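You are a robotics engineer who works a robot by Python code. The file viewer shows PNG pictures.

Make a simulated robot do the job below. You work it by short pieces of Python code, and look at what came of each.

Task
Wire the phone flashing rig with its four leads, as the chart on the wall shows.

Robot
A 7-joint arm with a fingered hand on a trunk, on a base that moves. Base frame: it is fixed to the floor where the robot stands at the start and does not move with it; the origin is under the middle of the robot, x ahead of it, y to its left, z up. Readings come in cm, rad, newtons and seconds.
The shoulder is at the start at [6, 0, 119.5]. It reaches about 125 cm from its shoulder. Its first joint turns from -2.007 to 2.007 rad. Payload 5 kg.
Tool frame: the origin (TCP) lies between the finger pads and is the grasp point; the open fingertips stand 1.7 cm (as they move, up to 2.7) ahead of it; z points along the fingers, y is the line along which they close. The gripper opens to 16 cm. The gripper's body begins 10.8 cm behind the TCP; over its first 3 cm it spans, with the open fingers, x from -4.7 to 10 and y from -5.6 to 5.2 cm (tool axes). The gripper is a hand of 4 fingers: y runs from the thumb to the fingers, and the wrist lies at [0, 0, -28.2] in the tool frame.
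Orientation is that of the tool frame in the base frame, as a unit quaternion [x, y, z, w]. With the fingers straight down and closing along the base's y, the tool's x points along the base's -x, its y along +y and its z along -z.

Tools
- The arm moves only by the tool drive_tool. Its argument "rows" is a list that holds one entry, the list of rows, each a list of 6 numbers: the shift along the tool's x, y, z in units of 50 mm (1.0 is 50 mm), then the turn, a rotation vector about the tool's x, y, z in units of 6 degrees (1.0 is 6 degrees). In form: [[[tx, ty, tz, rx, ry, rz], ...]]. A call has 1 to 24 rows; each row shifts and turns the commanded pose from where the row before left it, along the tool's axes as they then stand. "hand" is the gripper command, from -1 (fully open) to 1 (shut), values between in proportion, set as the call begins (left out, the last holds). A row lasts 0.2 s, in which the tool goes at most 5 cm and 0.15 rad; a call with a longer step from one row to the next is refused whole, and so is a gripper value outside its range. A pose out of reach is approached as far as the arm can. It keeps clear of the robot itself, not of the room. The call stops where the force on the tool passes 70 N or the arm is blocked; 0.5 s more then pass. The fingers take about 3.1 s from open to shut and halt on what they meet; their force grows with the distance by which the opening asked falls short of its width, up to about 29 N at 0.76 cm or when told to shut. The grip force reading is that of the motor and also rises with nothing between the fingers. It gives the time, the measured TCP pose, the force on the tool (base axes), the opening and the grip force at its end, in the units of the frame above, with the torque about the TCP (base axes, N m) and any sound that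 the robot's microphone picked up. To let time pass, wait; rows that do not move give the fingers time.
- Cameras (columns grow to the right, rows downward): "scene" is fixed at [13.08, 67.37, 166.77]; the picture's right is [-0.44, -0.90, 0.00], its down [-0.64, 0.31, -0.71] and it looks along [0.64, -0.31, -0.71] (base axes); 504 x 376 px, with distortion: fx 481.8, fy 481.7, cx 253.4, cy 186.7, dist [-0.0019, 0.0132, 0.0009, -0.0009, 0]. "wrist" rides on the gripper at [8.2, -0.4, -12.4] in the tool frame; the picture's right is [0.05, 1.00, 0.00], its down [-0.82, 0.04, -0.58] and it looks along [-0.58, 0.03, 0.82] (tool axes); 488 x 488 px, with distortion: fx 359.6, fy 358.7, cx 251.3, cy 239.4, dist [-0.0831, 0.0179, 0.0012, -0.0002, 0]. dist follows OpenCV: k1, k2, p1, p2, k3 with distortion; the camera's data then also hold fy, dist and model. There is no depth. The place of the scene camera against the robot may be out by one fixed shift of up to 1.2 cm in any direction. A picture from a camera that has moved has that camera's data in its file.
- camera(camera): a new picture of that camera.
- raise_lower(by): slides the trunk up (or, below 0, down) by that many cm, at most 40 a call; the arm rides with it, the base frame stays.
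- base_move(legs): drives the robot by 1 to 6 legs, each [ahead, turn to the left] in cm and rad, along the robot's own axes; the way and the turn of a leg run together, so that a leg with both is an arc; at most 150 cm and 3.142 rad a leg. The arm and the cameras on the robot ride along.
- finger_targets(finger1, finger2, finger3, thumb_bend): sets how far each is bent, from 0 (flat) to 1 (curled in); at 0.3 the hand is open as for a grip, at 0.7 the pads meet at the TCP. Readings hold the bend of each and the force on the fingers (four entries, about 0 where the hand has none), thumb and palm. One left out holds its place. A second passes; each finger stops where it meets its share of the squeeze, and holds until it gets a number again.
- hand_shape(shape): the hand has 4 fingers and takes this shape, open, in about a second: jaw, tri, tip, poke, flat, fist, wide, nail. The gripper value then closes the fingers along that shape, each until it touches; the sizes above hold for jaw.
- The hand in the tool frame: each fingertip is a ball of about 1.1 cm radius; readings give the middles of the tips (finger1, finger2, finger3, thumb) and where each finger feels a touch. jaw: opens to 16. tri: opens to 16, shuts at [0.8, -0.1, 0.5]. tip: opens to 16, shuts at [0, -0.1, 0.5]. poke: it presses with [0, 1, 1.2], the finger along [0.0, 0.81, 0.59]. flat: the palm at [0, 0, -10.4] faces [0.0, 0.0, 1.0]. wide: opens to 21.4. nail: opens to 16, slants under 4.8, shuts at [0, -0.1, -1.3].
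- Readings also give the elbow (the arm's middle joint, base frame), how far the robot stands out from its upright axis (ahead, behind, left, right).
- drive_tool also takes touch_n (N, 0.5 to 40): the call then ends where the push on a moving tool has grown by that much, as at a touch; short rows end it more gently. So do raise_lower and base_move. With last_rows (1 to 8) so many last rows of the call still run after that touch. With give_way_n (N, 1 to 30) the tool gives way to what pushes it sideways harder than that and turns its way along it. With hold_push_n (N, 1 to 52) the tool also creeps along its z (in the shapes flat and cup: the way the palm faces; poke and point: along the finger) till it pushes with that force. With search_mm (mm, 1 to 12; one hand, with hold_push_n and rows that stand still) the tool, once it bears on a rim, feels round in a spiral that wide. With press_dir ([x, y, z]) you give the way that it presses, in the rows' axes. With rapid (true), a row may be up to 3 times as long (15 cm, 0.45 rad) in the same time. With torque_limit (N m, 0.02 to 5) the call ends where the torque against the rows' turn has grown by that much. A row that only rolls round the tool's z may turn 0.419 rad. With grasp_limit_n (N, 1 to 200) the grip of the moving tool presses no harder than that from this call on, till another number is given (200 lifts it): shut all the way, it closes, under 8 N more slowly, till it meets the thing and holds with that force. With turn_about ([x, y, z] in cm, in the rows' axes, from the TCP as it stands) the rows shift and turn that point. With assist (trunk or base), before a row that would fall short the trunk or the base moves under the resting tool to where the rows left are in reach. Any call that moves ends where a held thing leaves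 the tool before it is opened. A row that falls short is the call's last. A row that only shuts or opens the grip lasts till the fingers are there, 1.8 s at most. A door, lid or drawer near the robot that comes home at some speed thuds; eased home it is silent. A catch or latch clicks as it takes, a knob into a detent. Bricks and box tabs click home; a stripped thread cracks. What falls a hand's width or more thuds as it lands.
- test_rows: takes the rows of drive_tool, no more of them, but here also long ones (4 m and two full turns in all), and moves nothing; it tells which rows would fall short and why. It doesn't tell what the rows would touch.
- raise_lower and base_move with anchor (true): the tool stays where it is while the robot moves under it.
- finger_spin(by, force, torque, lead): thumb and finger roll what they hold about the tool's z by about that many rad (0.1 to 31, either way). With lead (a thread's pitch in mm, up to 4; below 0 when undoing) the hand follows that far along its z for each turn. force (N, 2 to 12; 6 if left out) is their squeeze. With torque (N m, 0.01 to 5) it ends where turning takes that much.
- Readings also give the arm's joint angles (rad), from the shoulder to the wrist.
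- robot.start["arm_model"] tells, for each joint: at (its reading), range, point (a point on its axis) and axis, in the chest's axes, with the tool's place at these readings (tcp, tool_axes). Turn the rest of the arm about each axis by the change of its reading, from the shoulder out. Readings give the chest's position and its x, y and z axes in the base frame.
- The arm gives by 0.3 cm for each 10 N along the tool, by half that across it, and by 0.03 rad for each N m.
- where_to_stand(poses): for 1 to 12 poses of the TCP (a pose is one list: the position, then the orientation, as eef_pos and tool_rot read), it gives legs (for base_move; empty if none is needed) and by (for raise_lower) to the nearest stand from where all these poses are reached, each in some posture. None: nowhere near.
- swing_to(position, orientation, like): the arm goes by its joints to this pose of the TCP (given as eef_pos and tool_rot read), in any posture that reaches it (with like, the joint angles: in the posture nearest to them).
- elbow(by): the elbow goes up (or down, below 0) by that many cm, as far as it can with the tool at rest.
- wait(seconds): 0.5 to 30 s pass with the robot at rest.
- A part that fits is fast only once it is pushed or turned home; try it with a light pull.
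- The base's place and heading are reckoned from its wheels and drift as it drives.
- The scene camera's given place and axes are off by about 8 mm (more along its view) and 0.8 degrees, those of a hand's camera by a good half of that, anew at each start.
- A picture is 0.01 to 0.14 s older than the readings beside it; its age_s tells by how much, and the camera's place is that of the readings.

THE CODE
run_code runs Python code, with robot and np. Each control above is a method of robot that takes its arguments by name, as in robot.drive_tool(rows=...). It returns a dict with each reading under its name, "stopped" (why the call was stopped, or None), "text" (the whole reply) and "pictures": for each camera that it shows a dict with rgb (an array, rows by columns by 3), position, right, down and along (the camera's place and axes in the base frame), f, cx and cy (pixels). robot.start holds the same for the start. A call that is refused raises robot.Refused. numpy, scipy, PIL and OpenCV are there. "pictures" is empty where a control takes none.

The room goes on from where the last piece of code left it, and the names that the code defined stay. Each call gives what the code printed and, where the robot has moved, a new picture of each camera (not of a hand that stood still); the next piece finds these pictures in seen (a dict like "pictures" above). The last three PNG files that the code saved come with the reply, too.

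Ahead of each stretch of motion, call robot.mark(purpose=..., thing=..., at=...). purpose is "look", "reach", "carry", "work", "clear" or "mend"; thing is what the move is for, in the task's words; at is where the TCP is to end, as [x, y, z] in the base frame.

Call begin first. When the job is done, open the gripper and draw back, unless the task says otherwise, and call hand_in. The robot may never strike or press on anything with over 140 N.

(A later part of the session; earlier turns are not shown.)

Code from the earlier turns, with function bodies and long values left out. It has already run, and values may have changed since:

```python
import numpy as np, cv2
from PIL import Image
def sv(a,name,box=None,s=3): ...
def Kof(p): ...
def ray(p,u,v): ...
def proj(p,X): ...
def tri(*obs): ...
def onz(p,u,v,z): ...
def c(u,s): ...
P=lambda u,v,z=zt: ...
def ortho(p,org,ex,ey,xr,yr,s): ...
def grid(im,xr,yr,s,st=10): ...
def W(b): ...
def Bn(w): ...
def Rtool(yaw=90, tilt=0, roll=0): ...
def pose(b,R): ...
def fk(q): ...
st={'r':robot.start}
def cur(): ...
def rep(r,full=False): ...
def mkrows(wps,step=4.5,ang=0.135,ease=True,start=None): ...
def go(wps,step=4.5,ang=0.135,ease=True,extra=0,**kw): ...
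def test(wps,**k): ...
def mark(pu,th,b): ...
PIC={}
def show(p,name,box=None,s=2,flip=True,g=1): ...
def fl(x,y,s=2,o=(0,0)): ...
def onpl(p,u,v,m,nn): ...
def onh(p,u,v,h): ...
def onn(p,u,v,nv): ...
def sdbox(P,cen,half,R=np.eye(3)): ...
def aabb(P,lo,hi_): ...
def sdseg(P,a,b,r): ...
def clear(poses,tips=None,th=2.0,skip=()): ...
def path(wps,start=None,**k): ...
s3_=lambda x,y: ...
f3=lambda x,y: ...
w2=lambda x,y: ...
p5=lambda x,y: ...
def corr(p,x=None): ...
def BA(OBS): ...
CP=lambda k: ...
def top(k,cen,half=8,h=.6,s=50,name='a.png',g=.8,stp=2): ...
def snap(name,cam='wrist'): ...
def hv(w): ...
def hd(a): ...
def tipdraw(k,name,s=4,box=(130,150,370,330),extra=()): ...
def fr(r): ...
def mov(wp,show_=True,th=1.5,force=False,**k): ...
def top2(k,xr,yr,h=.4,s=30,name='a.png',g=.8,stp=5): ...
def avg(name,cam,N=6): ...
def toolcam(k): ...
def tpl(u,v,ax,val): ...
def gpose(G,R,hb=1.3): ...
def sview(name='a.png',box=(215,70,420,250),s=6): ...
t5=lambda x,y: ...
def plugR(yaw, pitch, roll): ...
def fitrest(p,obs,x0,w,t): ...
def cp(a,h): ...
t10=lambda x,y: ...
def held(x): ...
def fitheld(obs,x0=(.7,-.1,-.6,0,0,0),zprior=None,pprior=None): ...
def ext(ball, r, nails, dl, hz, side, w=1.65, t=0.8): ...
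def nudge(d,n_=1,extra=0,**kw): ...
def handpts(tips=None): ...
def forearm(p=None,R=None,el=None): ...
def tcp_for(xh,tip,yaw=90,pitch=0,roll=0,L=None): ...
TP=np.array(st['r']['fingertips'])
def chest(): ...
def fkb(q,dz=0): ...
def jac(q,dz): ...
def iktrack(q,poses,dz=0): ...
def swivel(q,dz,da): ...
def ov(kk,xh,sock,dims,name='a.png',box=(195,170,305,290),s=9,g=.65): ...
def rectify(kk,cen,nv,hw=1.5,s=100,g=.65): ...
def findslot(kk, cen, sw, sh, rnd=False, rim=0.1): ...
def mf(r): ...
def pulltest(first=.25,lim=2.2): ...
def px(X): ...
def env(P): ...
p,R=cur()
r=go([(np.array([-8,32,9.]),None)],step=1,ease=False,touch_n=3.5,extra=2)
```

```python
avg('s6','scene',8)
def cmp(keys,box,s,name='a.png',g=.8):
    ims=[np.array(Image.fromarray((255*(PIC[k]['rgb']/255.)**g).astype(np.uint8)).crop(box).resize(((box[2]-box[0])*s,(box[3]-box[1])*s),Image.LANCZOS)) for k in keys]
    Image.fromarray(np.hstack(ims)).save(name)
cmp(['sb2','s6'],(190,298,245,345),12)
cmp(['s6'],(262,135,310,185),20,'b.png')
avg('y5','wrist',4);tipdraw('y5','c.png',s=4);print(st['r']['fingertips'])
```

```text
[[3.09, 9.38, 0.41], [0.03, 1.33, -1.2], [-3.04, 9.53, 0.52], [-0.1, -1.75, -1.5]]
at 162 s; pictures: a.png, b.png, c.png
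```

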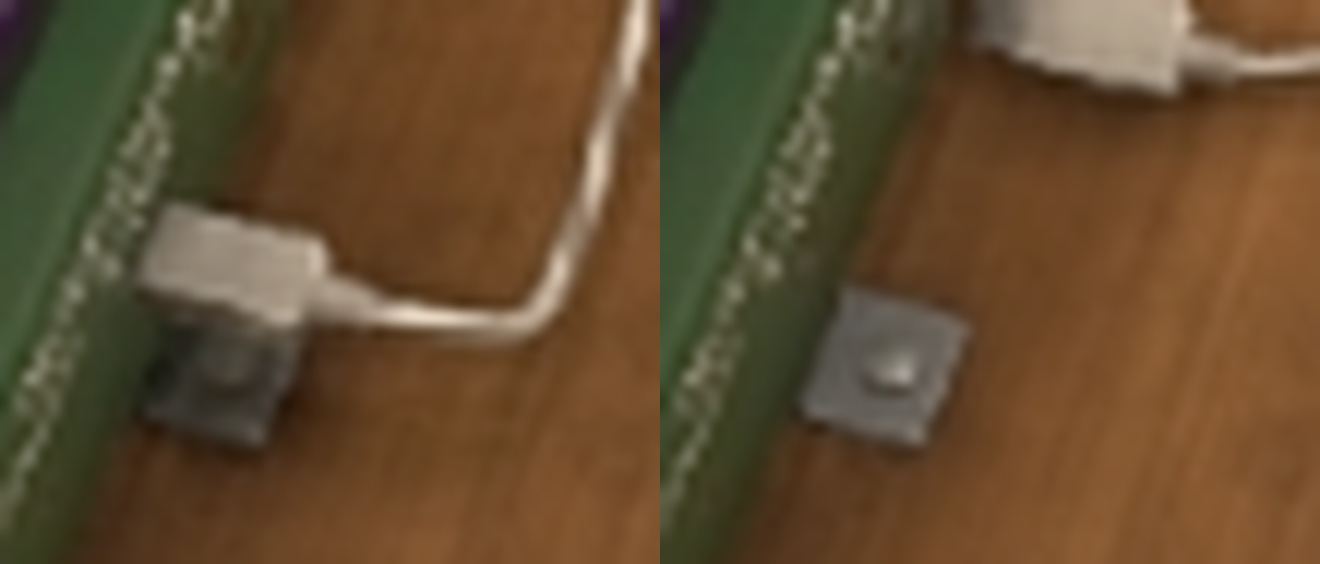

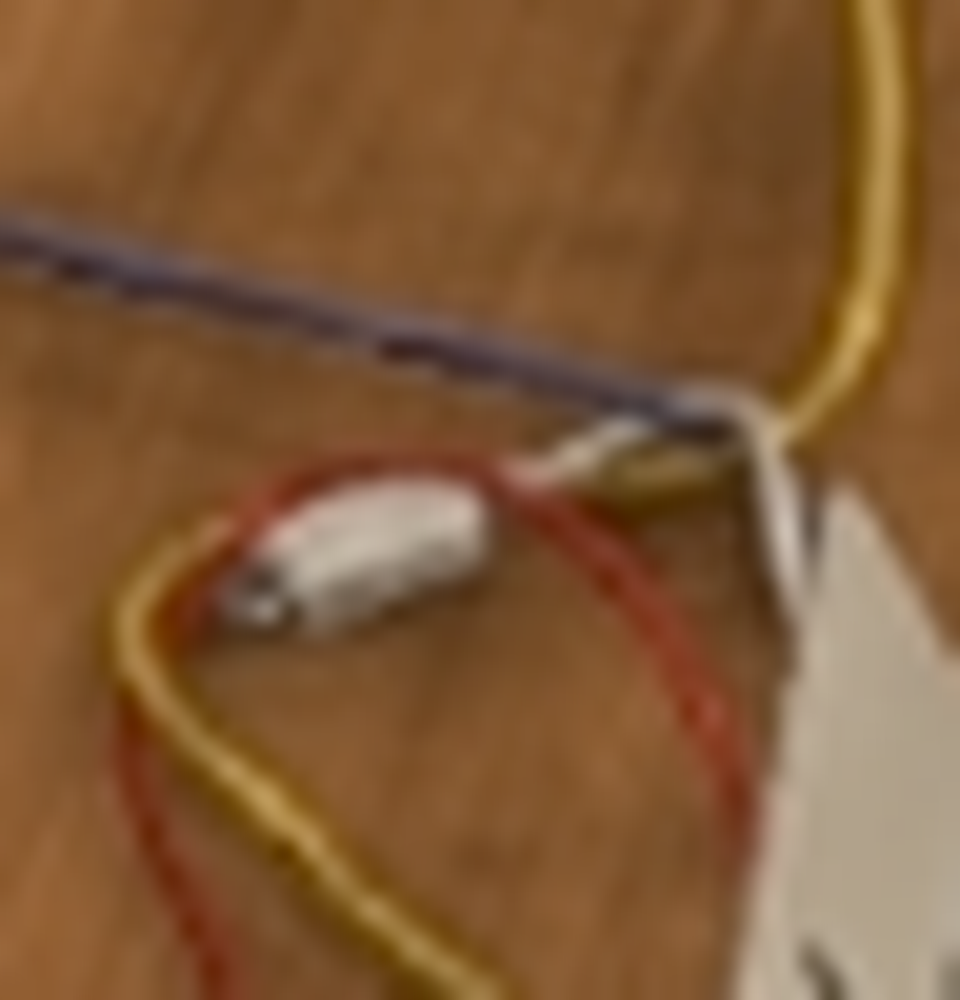

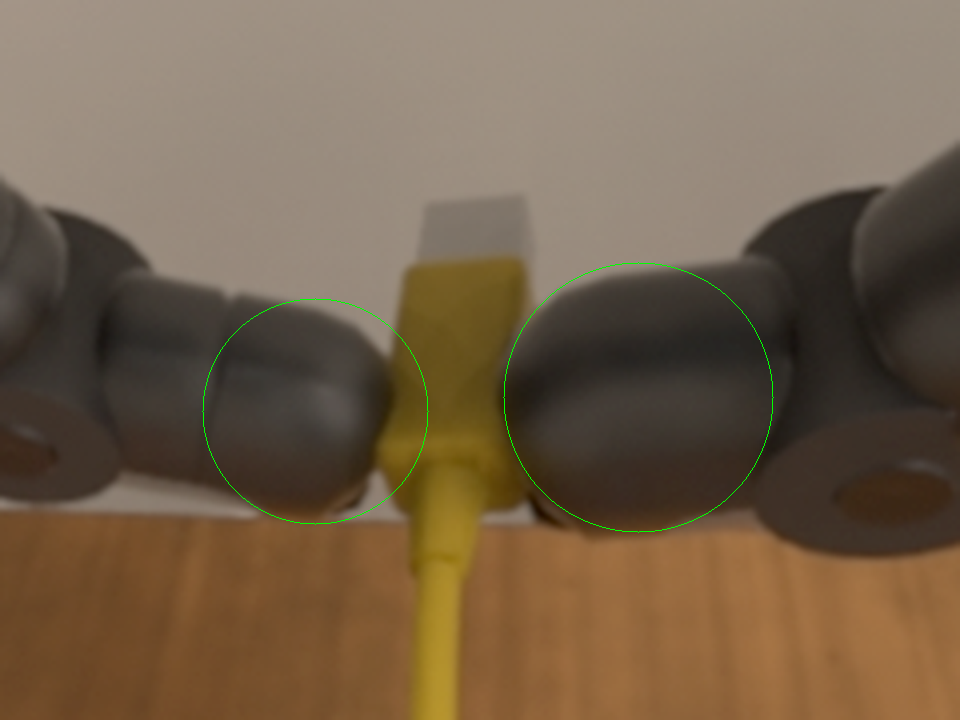

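```python
cmp(['s6'],(185,90,345,345),4,'a.png')
top2('s6',(-90,-15),(18,51),h=0.5,s=16,name='b.png')
cmp(['s6'],(200,270,260,325),16,'c.png')
```

```text
at 162 s; pictures: a.png, b.png, c.png
```

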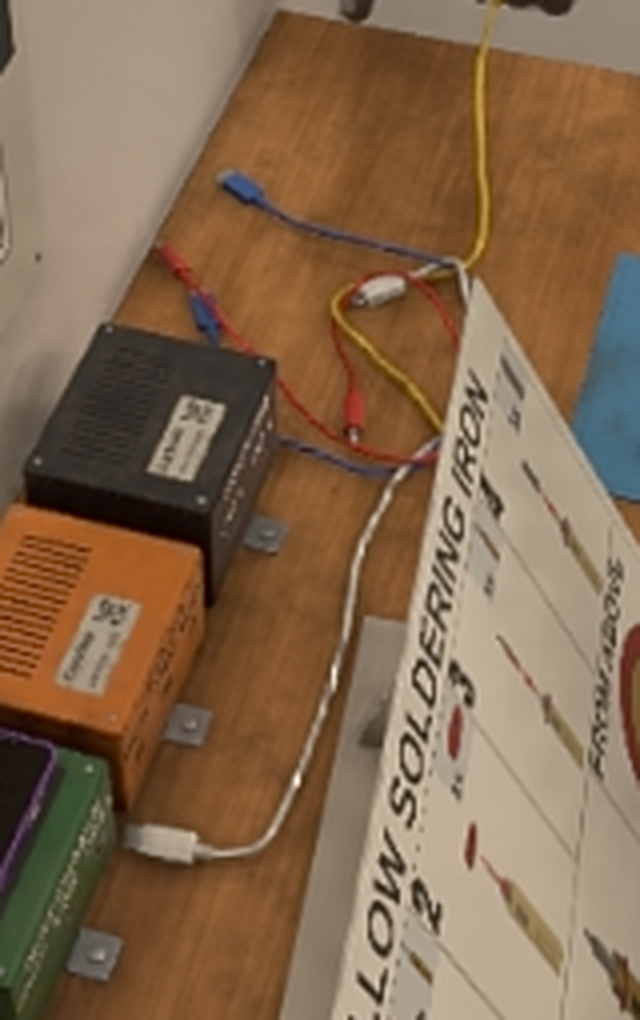

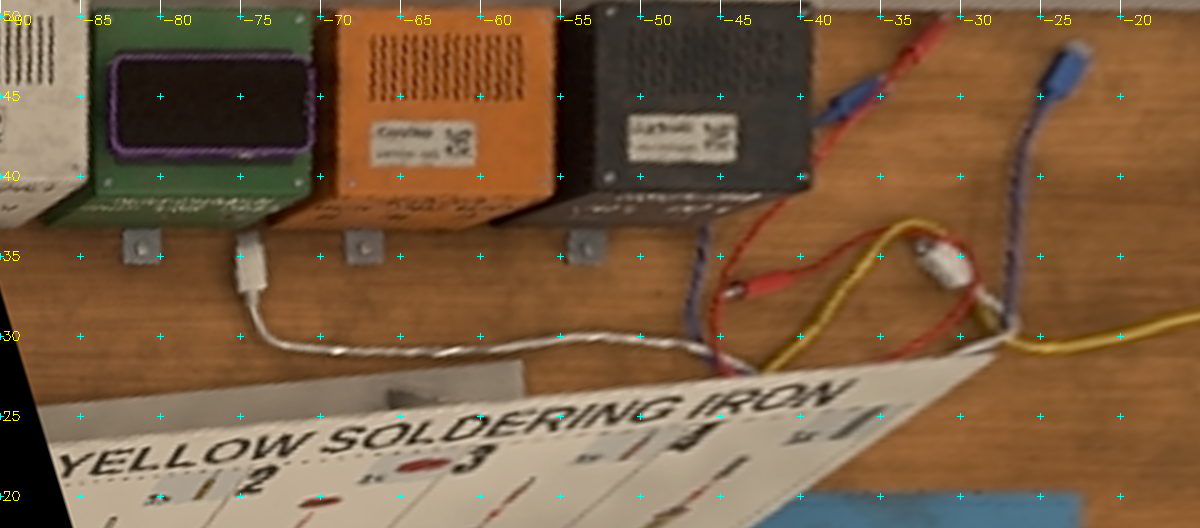

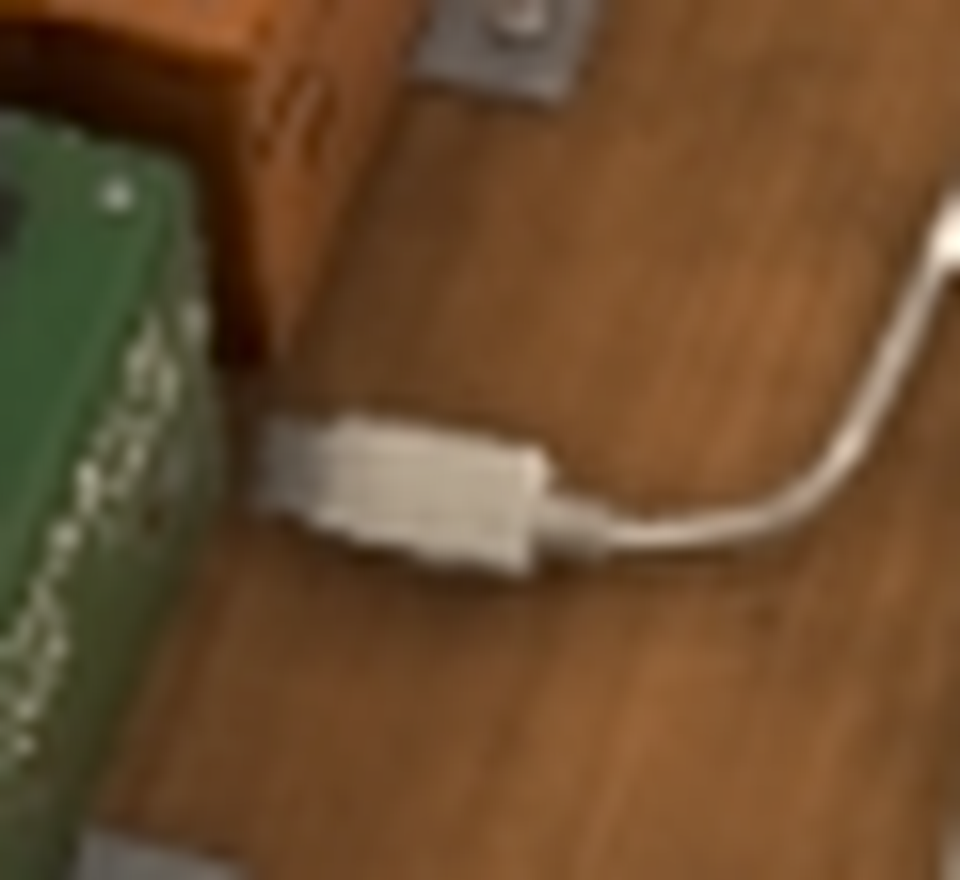

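```python
show(PIC['b1'],'a.png',(100,300,180,370),16,g=.75)
show(PIC['b1'],'b.png',(225,285,325,375),13,g=.75)
cmp(['sb1','sb2'],(248,195,290,225),16,'c.png')
```

```text
at 162 s; pictures: a.png, b.png, c.png
```

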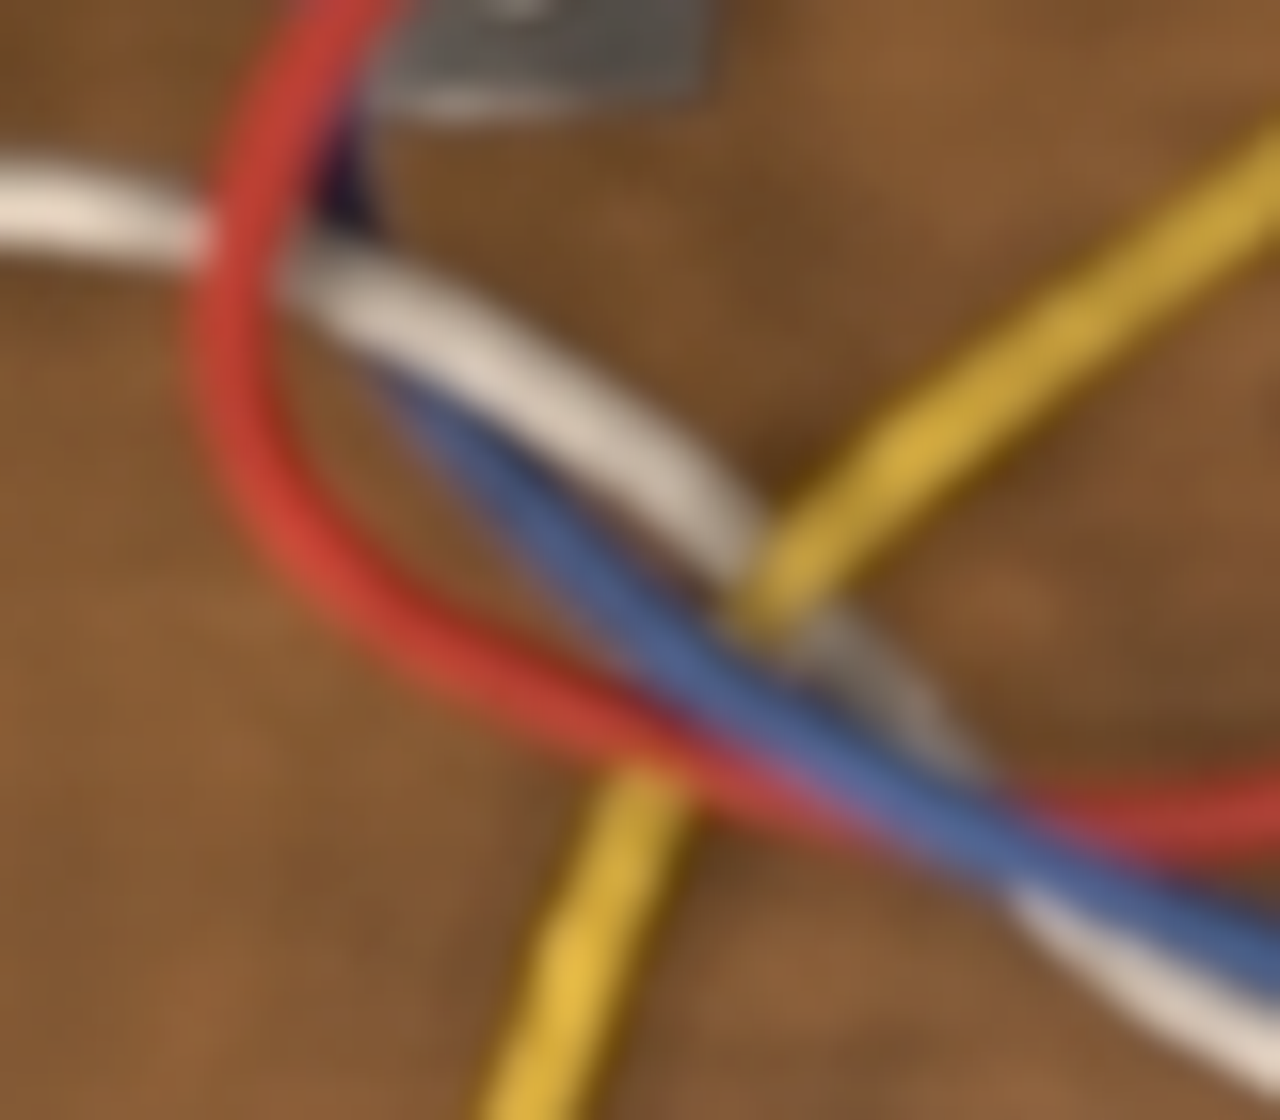

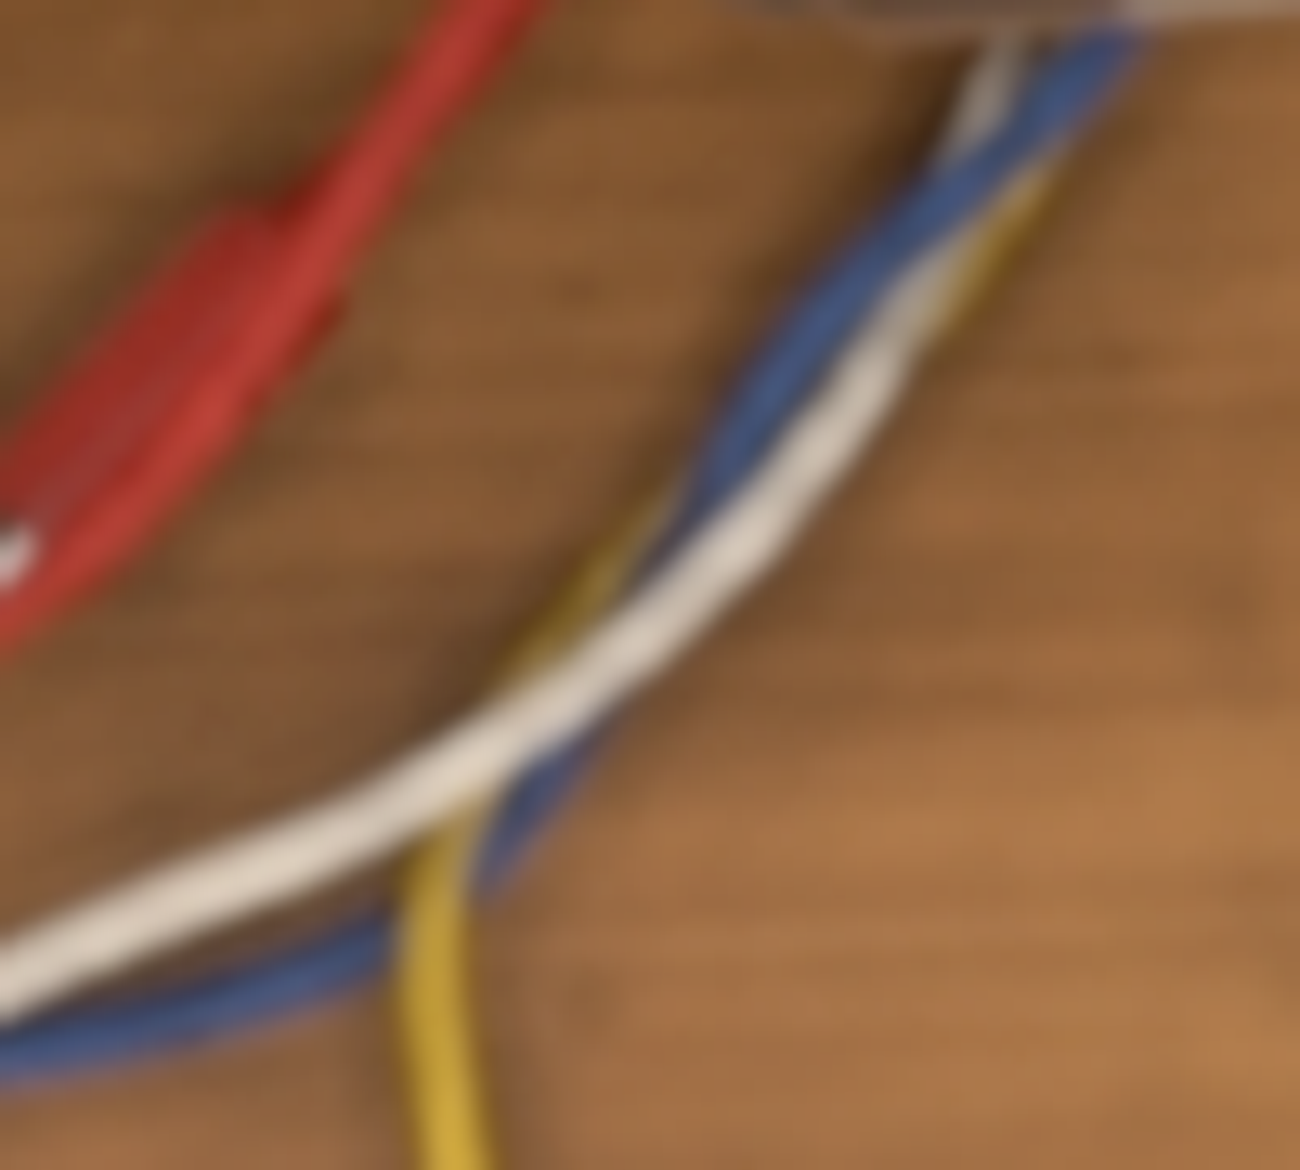

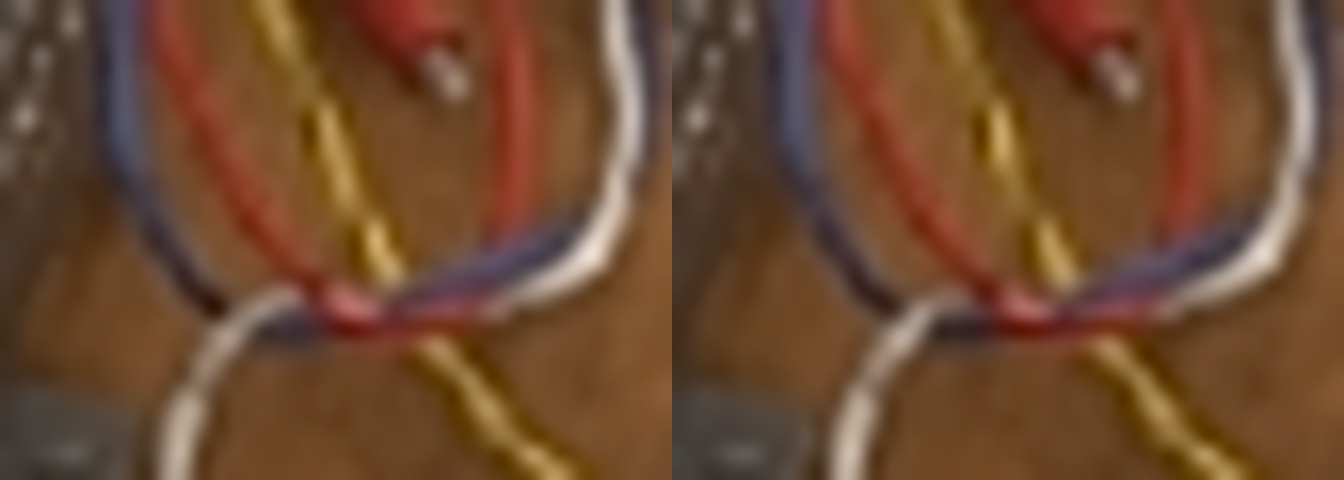

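```python
import time
cmp(['sb2','s'],(190,292,245,339),12)
print(robot.start['text'][:1500])
```

```text
t: 0.0
eef_pos: [60.92, -18.77, 105.78]
tool_rot: [-0.001, 1.0, 0.001, 0.0]
contact_force: [-0.3, 0.9, 0.5]
torque: [0.02, 0.01, 0.0]
grip_width: 15.99
finger_force: 0.2
shape: jaw
bend: [0.3, 0.3, 0.3, 0.3]
finger forces: [0.0, 0.0, 0.0, 0.1, 0.0, 0.1]
fingertips: [[2.94, 8.98, 0.66], [0.02, 8.96, 0.7], [-2.97, 9.02, 0.66], [-0.03, -9.24, 0.42]]
joint angles: [0.6, 0.405, 0.326, 1.981, -0.18, 0.782, -1.742]
elbow: [26.13, -12.03, 163.72]
trunk travel left (down, up): [-55.0, 44.0]
robot x, y, heading: [0.11, 0.14, 0.001]
stands out: [67.1, 31.0, 35.0, 35.0]
chest position: [-0.02, -0.04, 119.44]
chest axes: [[1.0, 0.0, -0.0001], [0.0, 1.0, 0.0], [0.0001, 0.0, 1.0]]
at 162 s; pictures: a.png
```

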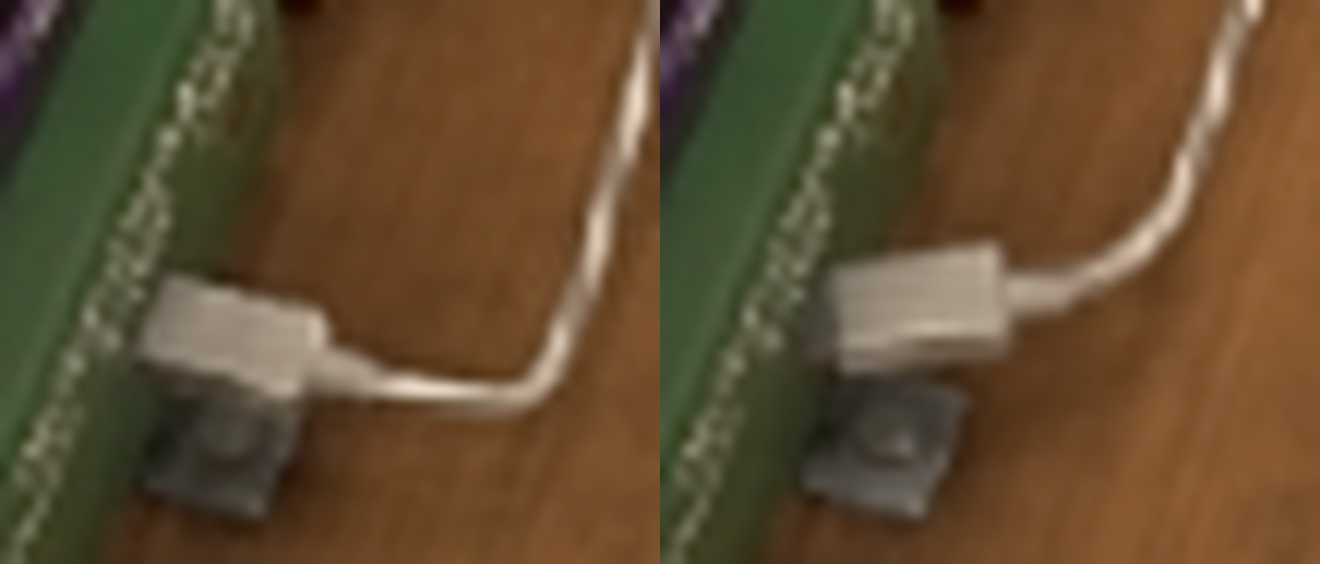

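```python
mark('mend','yellow lead plug, laid down to undo the weave',(-10.5,29.5,.2))
r=rep(robot.finger_targets(finger1=0,finger3=0));print(r['finger forces'],r['bend'])
Rg=Rtool(0,10,2)
r=go([(np.array([-10.3,29.7,1.4]),Rg)],step=2)
r=go([(np.array([-10.3,29.7,-.1]),Rg)],step=.5,ease=False,touch_n=2.5)
avg('y6','wrist',3);tipdraw('y6','b.png',s=4)
```

```text
t 163.4 stop None tcp [-8.12 32.1   8.84] z [ 0.17  0.03 -0.98] x [-0.98  0.01 -0.17] F [ 0.36  0.06 -0.1 ] w 12.61 gf 7.5
[0.0, 7.2, 0.1, 0.1, 7.5, 0.0] [0.07, 0.73, 0.06, 0.58]
t 165.1 stop None tcp [-10.3   29.63   1.5 ] z [ 0.17  0.04 -0.98] x [-0.98  0.01 -0.17] F [ 0.36  0.06 -0.1 ] w 12.94 gf 7.4
t 167.0 stop stopped in row 4: the force on the tool changed by as much as was asked; the commanded pose now lies on the row's line, as far along as the tool got tcp [-10.48  29.75  -0.07] z [ 0.17  0.03 -0.98] x [-0.98  0.01 -0.17] F [0.64 0.19 1.3 ] w 13.0 gf 8.5
at 167 s; pictures: scene, wrist, b.png
```

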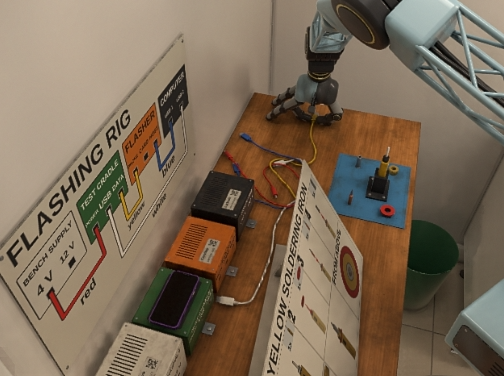

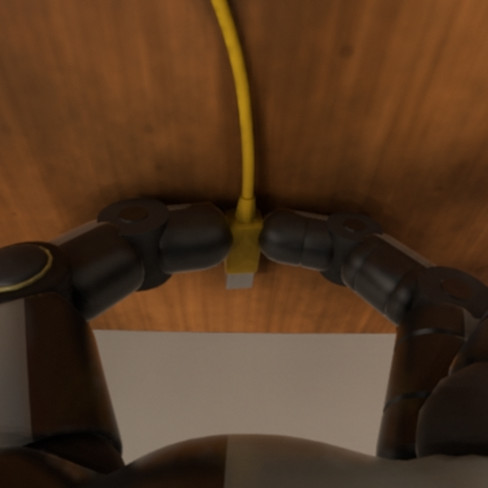

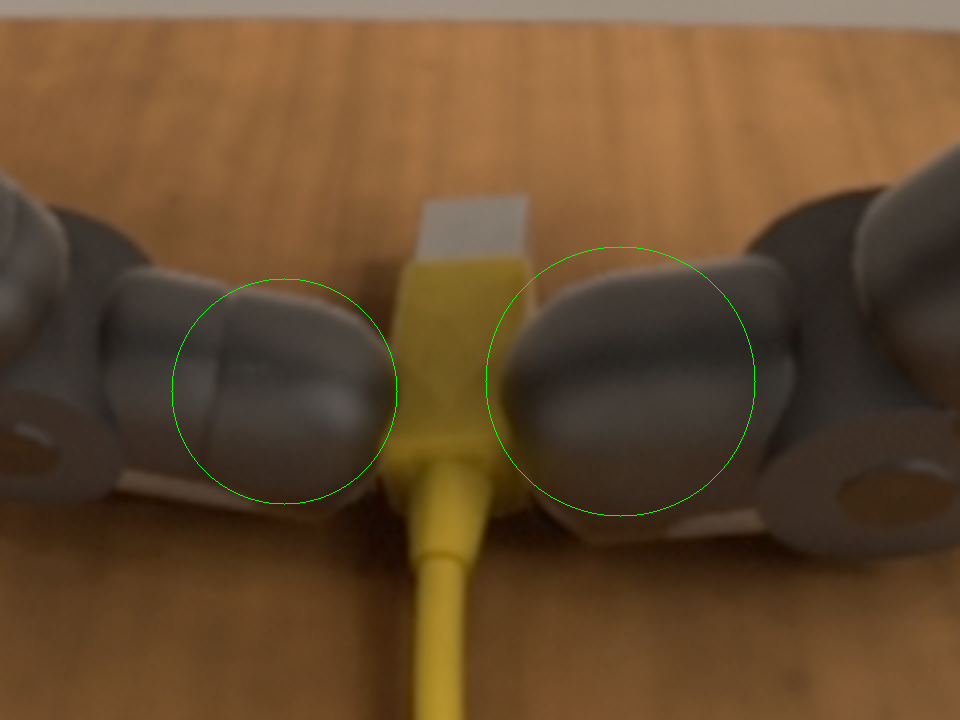

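```python
mark('clear','yellow lead plug',(-11,29.7,5))
r=rep(robot.drive_tool(rows=[[[0.]*6]*2],hand=hv(2.6)))
mark('reach','blue lead plug',(-29,33,15))
r=mov([(np.array([-11,29.7,4]),Rtool(0,10,2)),(np.array([-18,31,12]),Rtool(35,3,0)),(np.array([-29,33,15.]),Rtool(88,-5,0))],step=3.5,ang=.14,hand=hv(4))
avg('h1','wrist',6);avg('sh1','scene',5)
top2('h1',(-50,-12),(20,51),h=0.6,s=32,name='a.png')
cmp(['sh1'],(215,105,340,240),8,'b.png')
```

```text
t 168.9 stop None tcp [-10.48  29.72  -0.05] z [ 0.17  0.03 -0.98] x [-0.98  0.01 -0.17] F [-0.59 -0.54  1.2 ] w 2.66 gf 0.0
clear {'table': (0.04, 'f1', 0)}
t 172.2 stop None tcp [-29.02  32.87  15.19] z [-0.   -0.09 -1.  ] x [-0.03 -1.    0.09] F [ 0.19 -0.5   0.4 ] w 3.96 gf 0.0
at 172 s; pictures: scene, wrist, a.png, b.png
```

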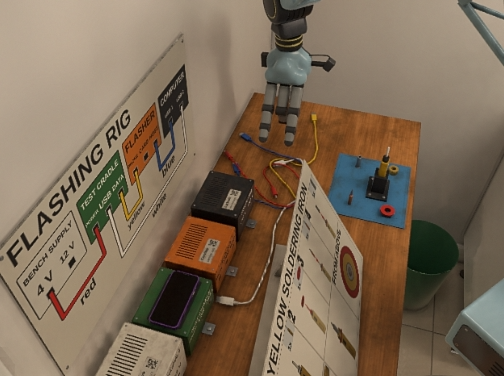

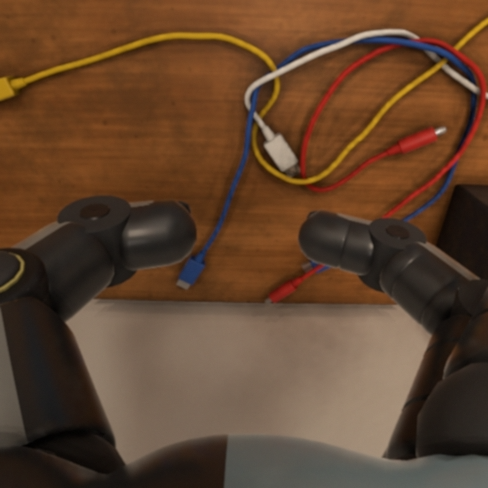

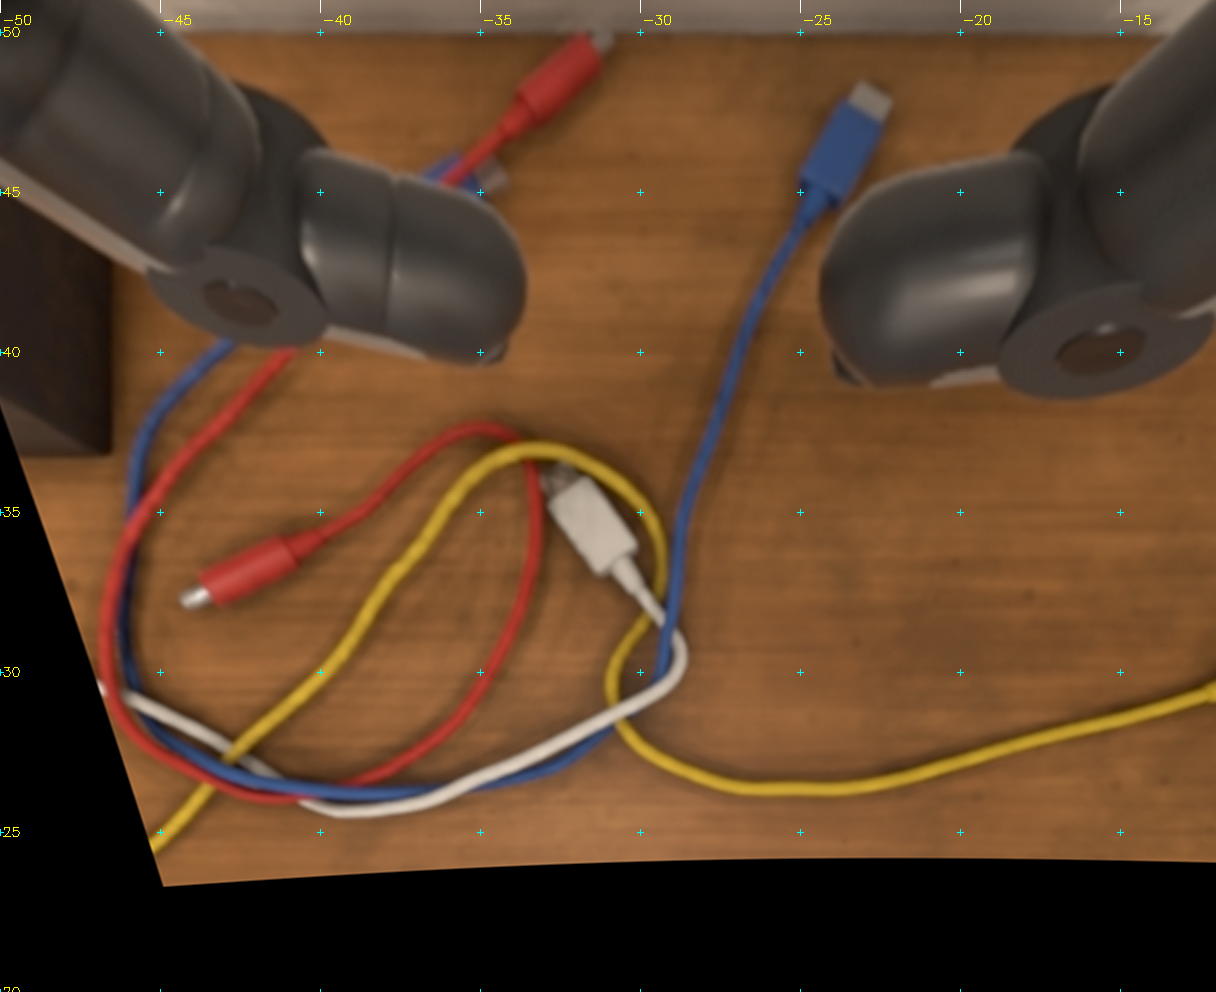

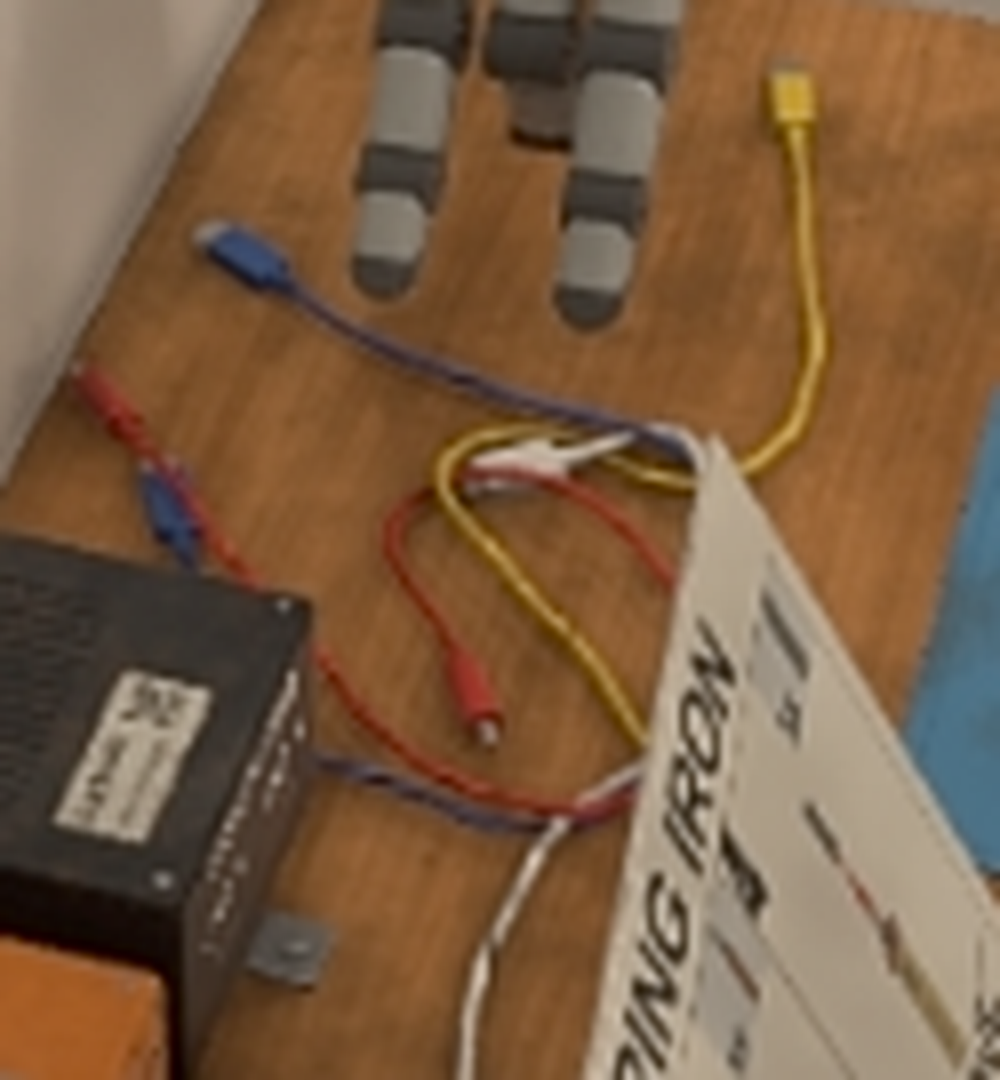

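```python
top('h1',(-24,46),4,h=.8,s=100,name='a.png',stp=1)
G=(-24.1,45.3);Rg=Rtool(88,12,3);pg=gpose(G,Rg,1.3);print(pg)
wp=[(pg+[-.2,-1.2,4.5],Rg)]
print(clear(path(wp+[(pg,Rg)]),TP,3))
mark('mend','blue lead plug, to lift it out of the weave',pg)
r=mov(wp,step=3,ang=.1,hand=hv(3.2))
avg('b3','wrist',6)
top('b3',(-24,46),4,h=.8,s=100,name='b.png',stp=1)
tipdraw('b3','c.png',s=5,box=(130,170,370,400))
```

```text
[-24.31  45.58   0.04]
{'wall': (0.86, 'f3', 18), 'table': (0.02, 'f2', 18)}
clear {}
t 174.0 stop None tcp [-24.46  44.49   4.63] z [-0.05  0.21 -0.98] x [-0.05 -0.98 -0.21] F [-0.69  0.45  0.  ] w 3.11 gf 0.1
at 174 s; pictures: scene, wrist, a.png, b.png, c.png
```

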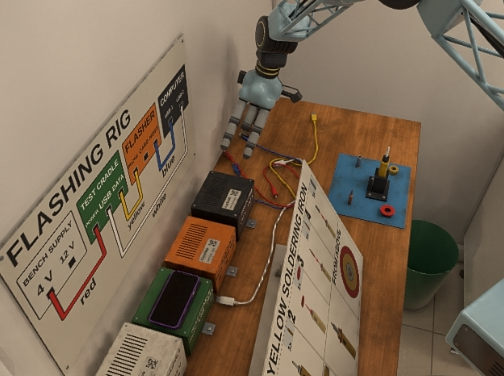

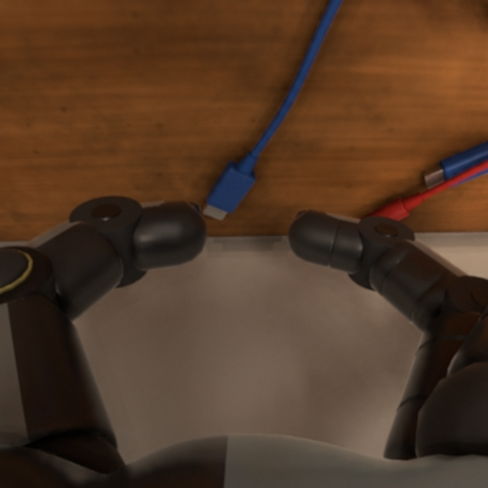

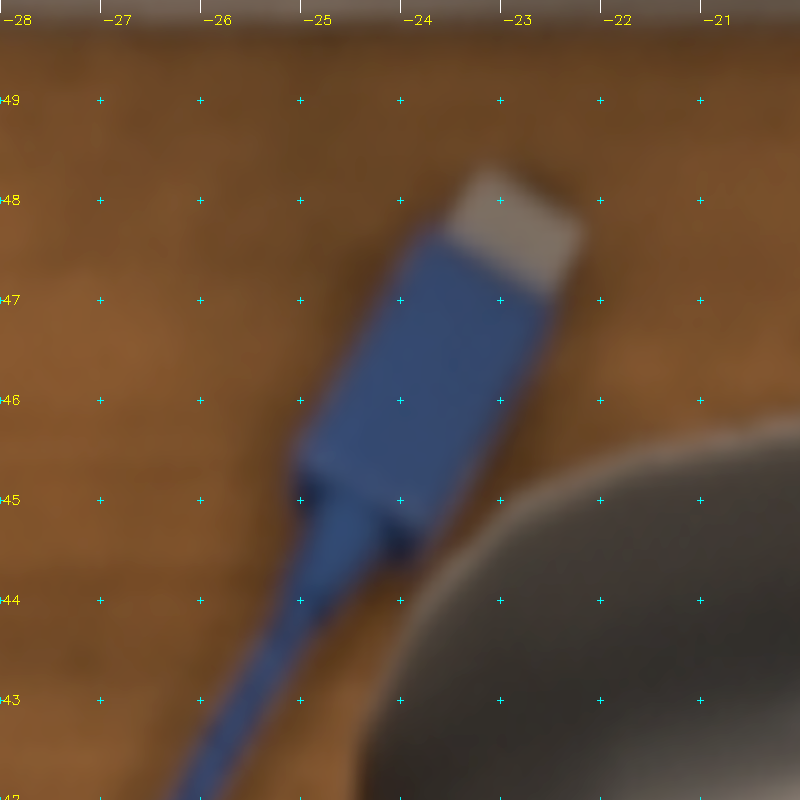

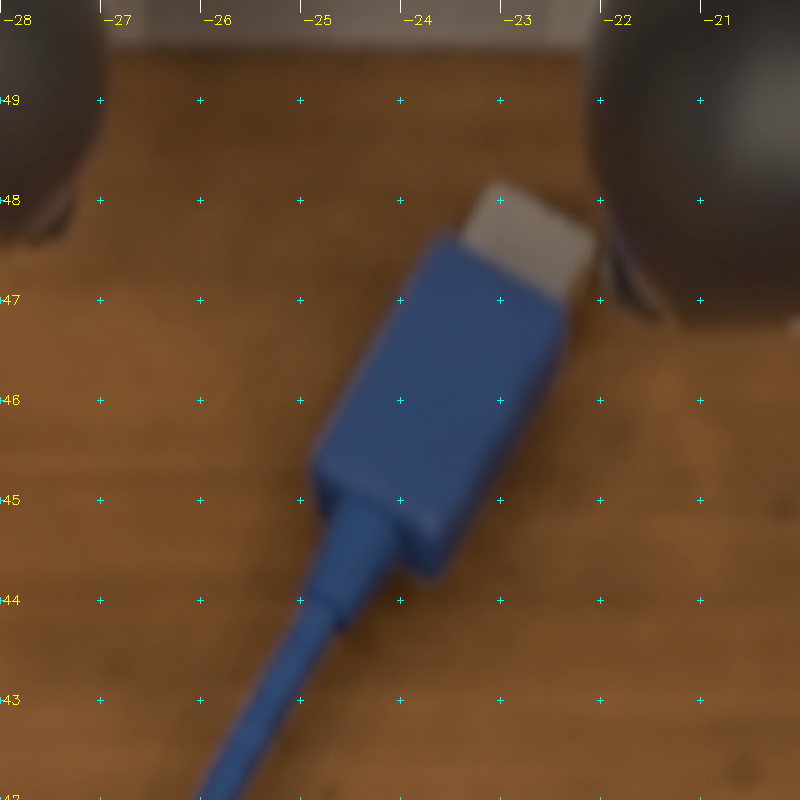

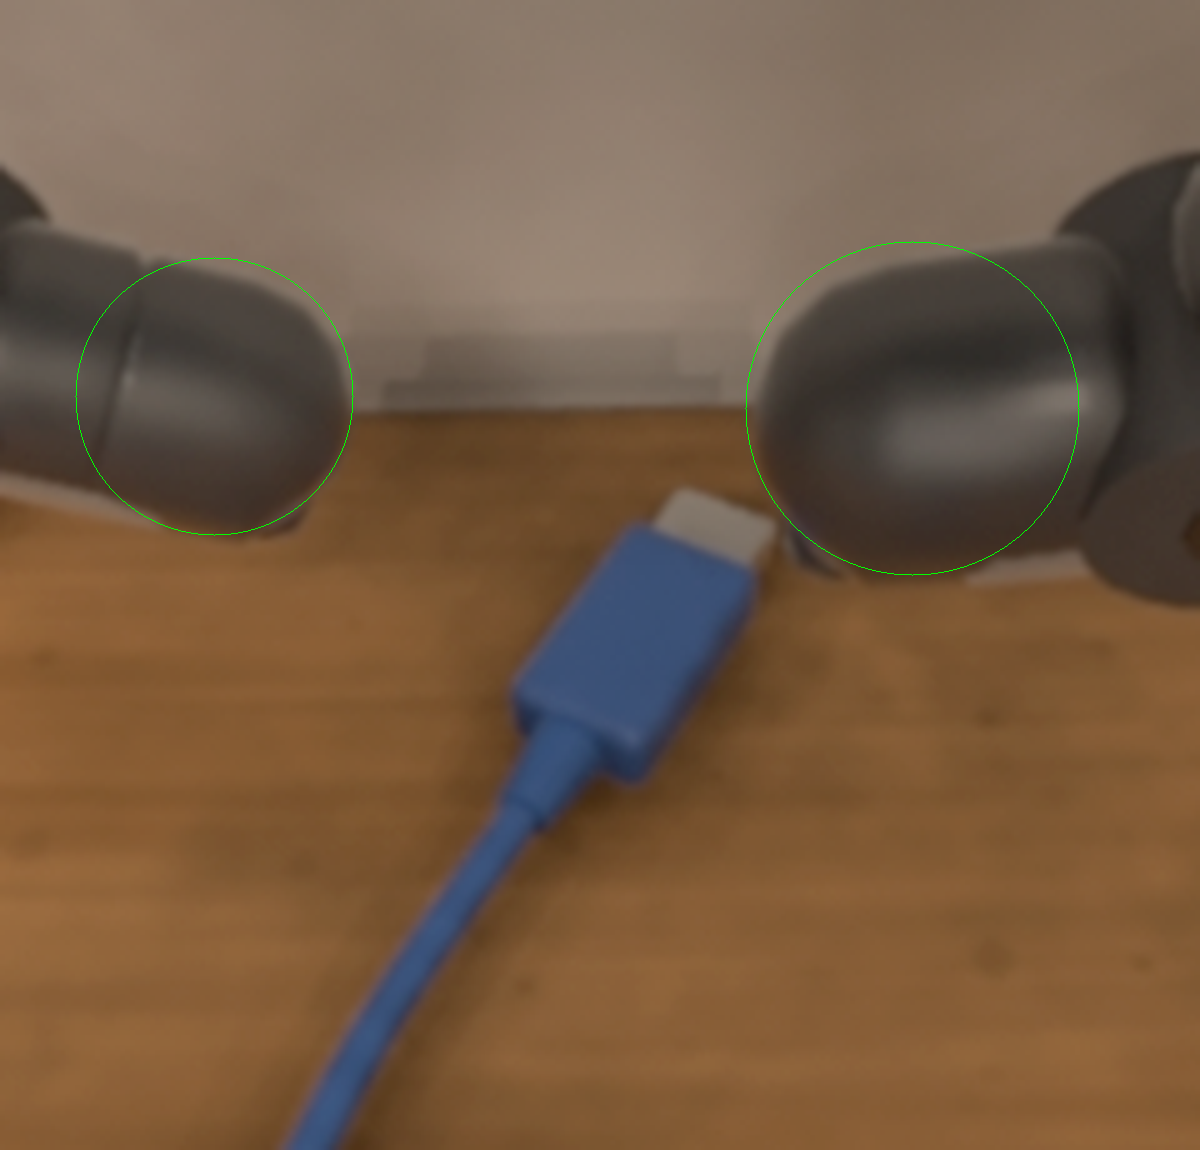

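```python
G=(-23.9,45.6);Rg=Rtool(89,12,3);pg=gpose(G,Rg,1.3);print(pg)
print(clear(path([(pg,Rg)]),TP,3))
r=go([(pg+[0,-.1,1.2],Rg)],step=1.5)
r=go([(pg+[0,0,-.3],Rg)],step=.5,ease=False,touch_n=3)
avg('b4','wrist',3);tipdraw('b4','a.png',s=5)
print(st['r']['finger forces'],st['r']['fingertips'])
```

```text
[-24.11  45.87   0.04]
{'wall': (0.67, 'blk', 6), 'table': (0.02, 'f2', 6)}
t 175.3 stop None tcp [-23.87  45.82   1.08] z [-0.04  0.21 -0.98] x [-0.03 -0.98 -0.2 ] F [ 0.51  0.33 -0.8 ] w 3.11 gf 0.1
t 176.6 stop stopped in row 3: the force on the tool changed by as much as was asked; the commanded pose now lies on the row's line, as far along as the tool got tcp [-24.18  45.89   0.18] z [-0.04  0.21 -0.98] x [-0.03 -0.98 -0.21] F [ 0.63 -0.24  1.3 ] w 3.16 gf 0.0
[0.1, 0.0, 0.0, 0.0, 0.8, 0.0] [[2.99, 12.5, -1.51], [0.03, 2.54, -1.17], [-3.05, 12.49, -1.44], [0.03, -2.9, -1.37]]
at 177 s; pictures: scene, wrist, a.png
```

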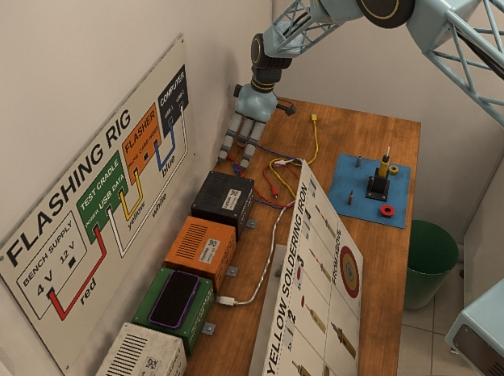

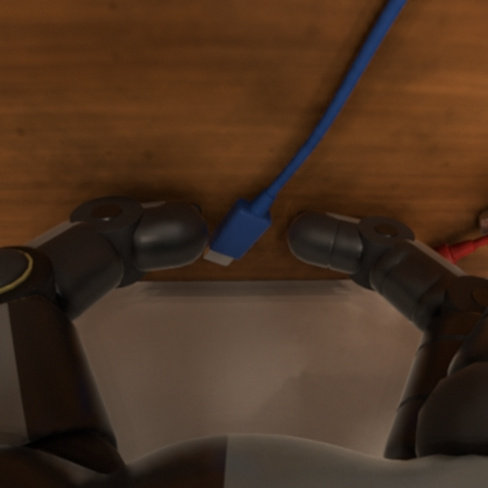

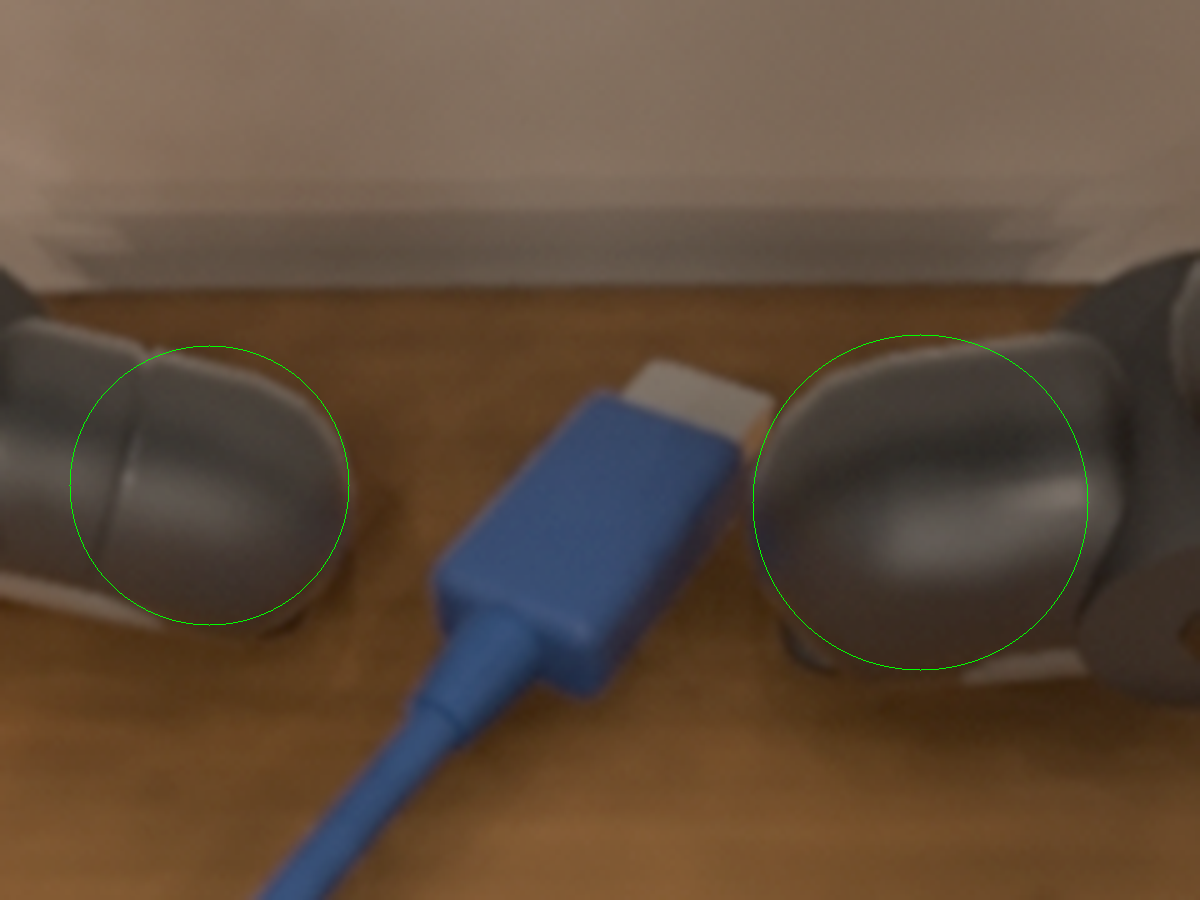

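```python
r=rep(robot.drive_tool(rows=[[[0.]*6]*4],hand=1,grasp_limit_n=20,hold_push_n=3))
print(r['finger forces'],r['fingertips'],r['bend'])
avg('b5','wrist',5);tipdraw('b5','a.png',s=5)
```

```text
t 179.0 stop None tcp [-24.22  45.89   0.3 ] z [-0.06  0.21 -0.98] x [-0.03 -0.98 -0.21] F [-2.02 -0.91  3.9 ] w 0.8 gf 20.7
[3.8, 15.8, 0.2, 0.1, 14.7, 0.0] [[2.95, 11.41, -0.53], [0.05, 1.3, -1.31], [-2.95, 10.02, 0.34], [-0.02, -1.85, -1.47]] [0.12, 0.74, 0.22, 0.57]
at 180 s; pictures: scene, wrist, a.png
```

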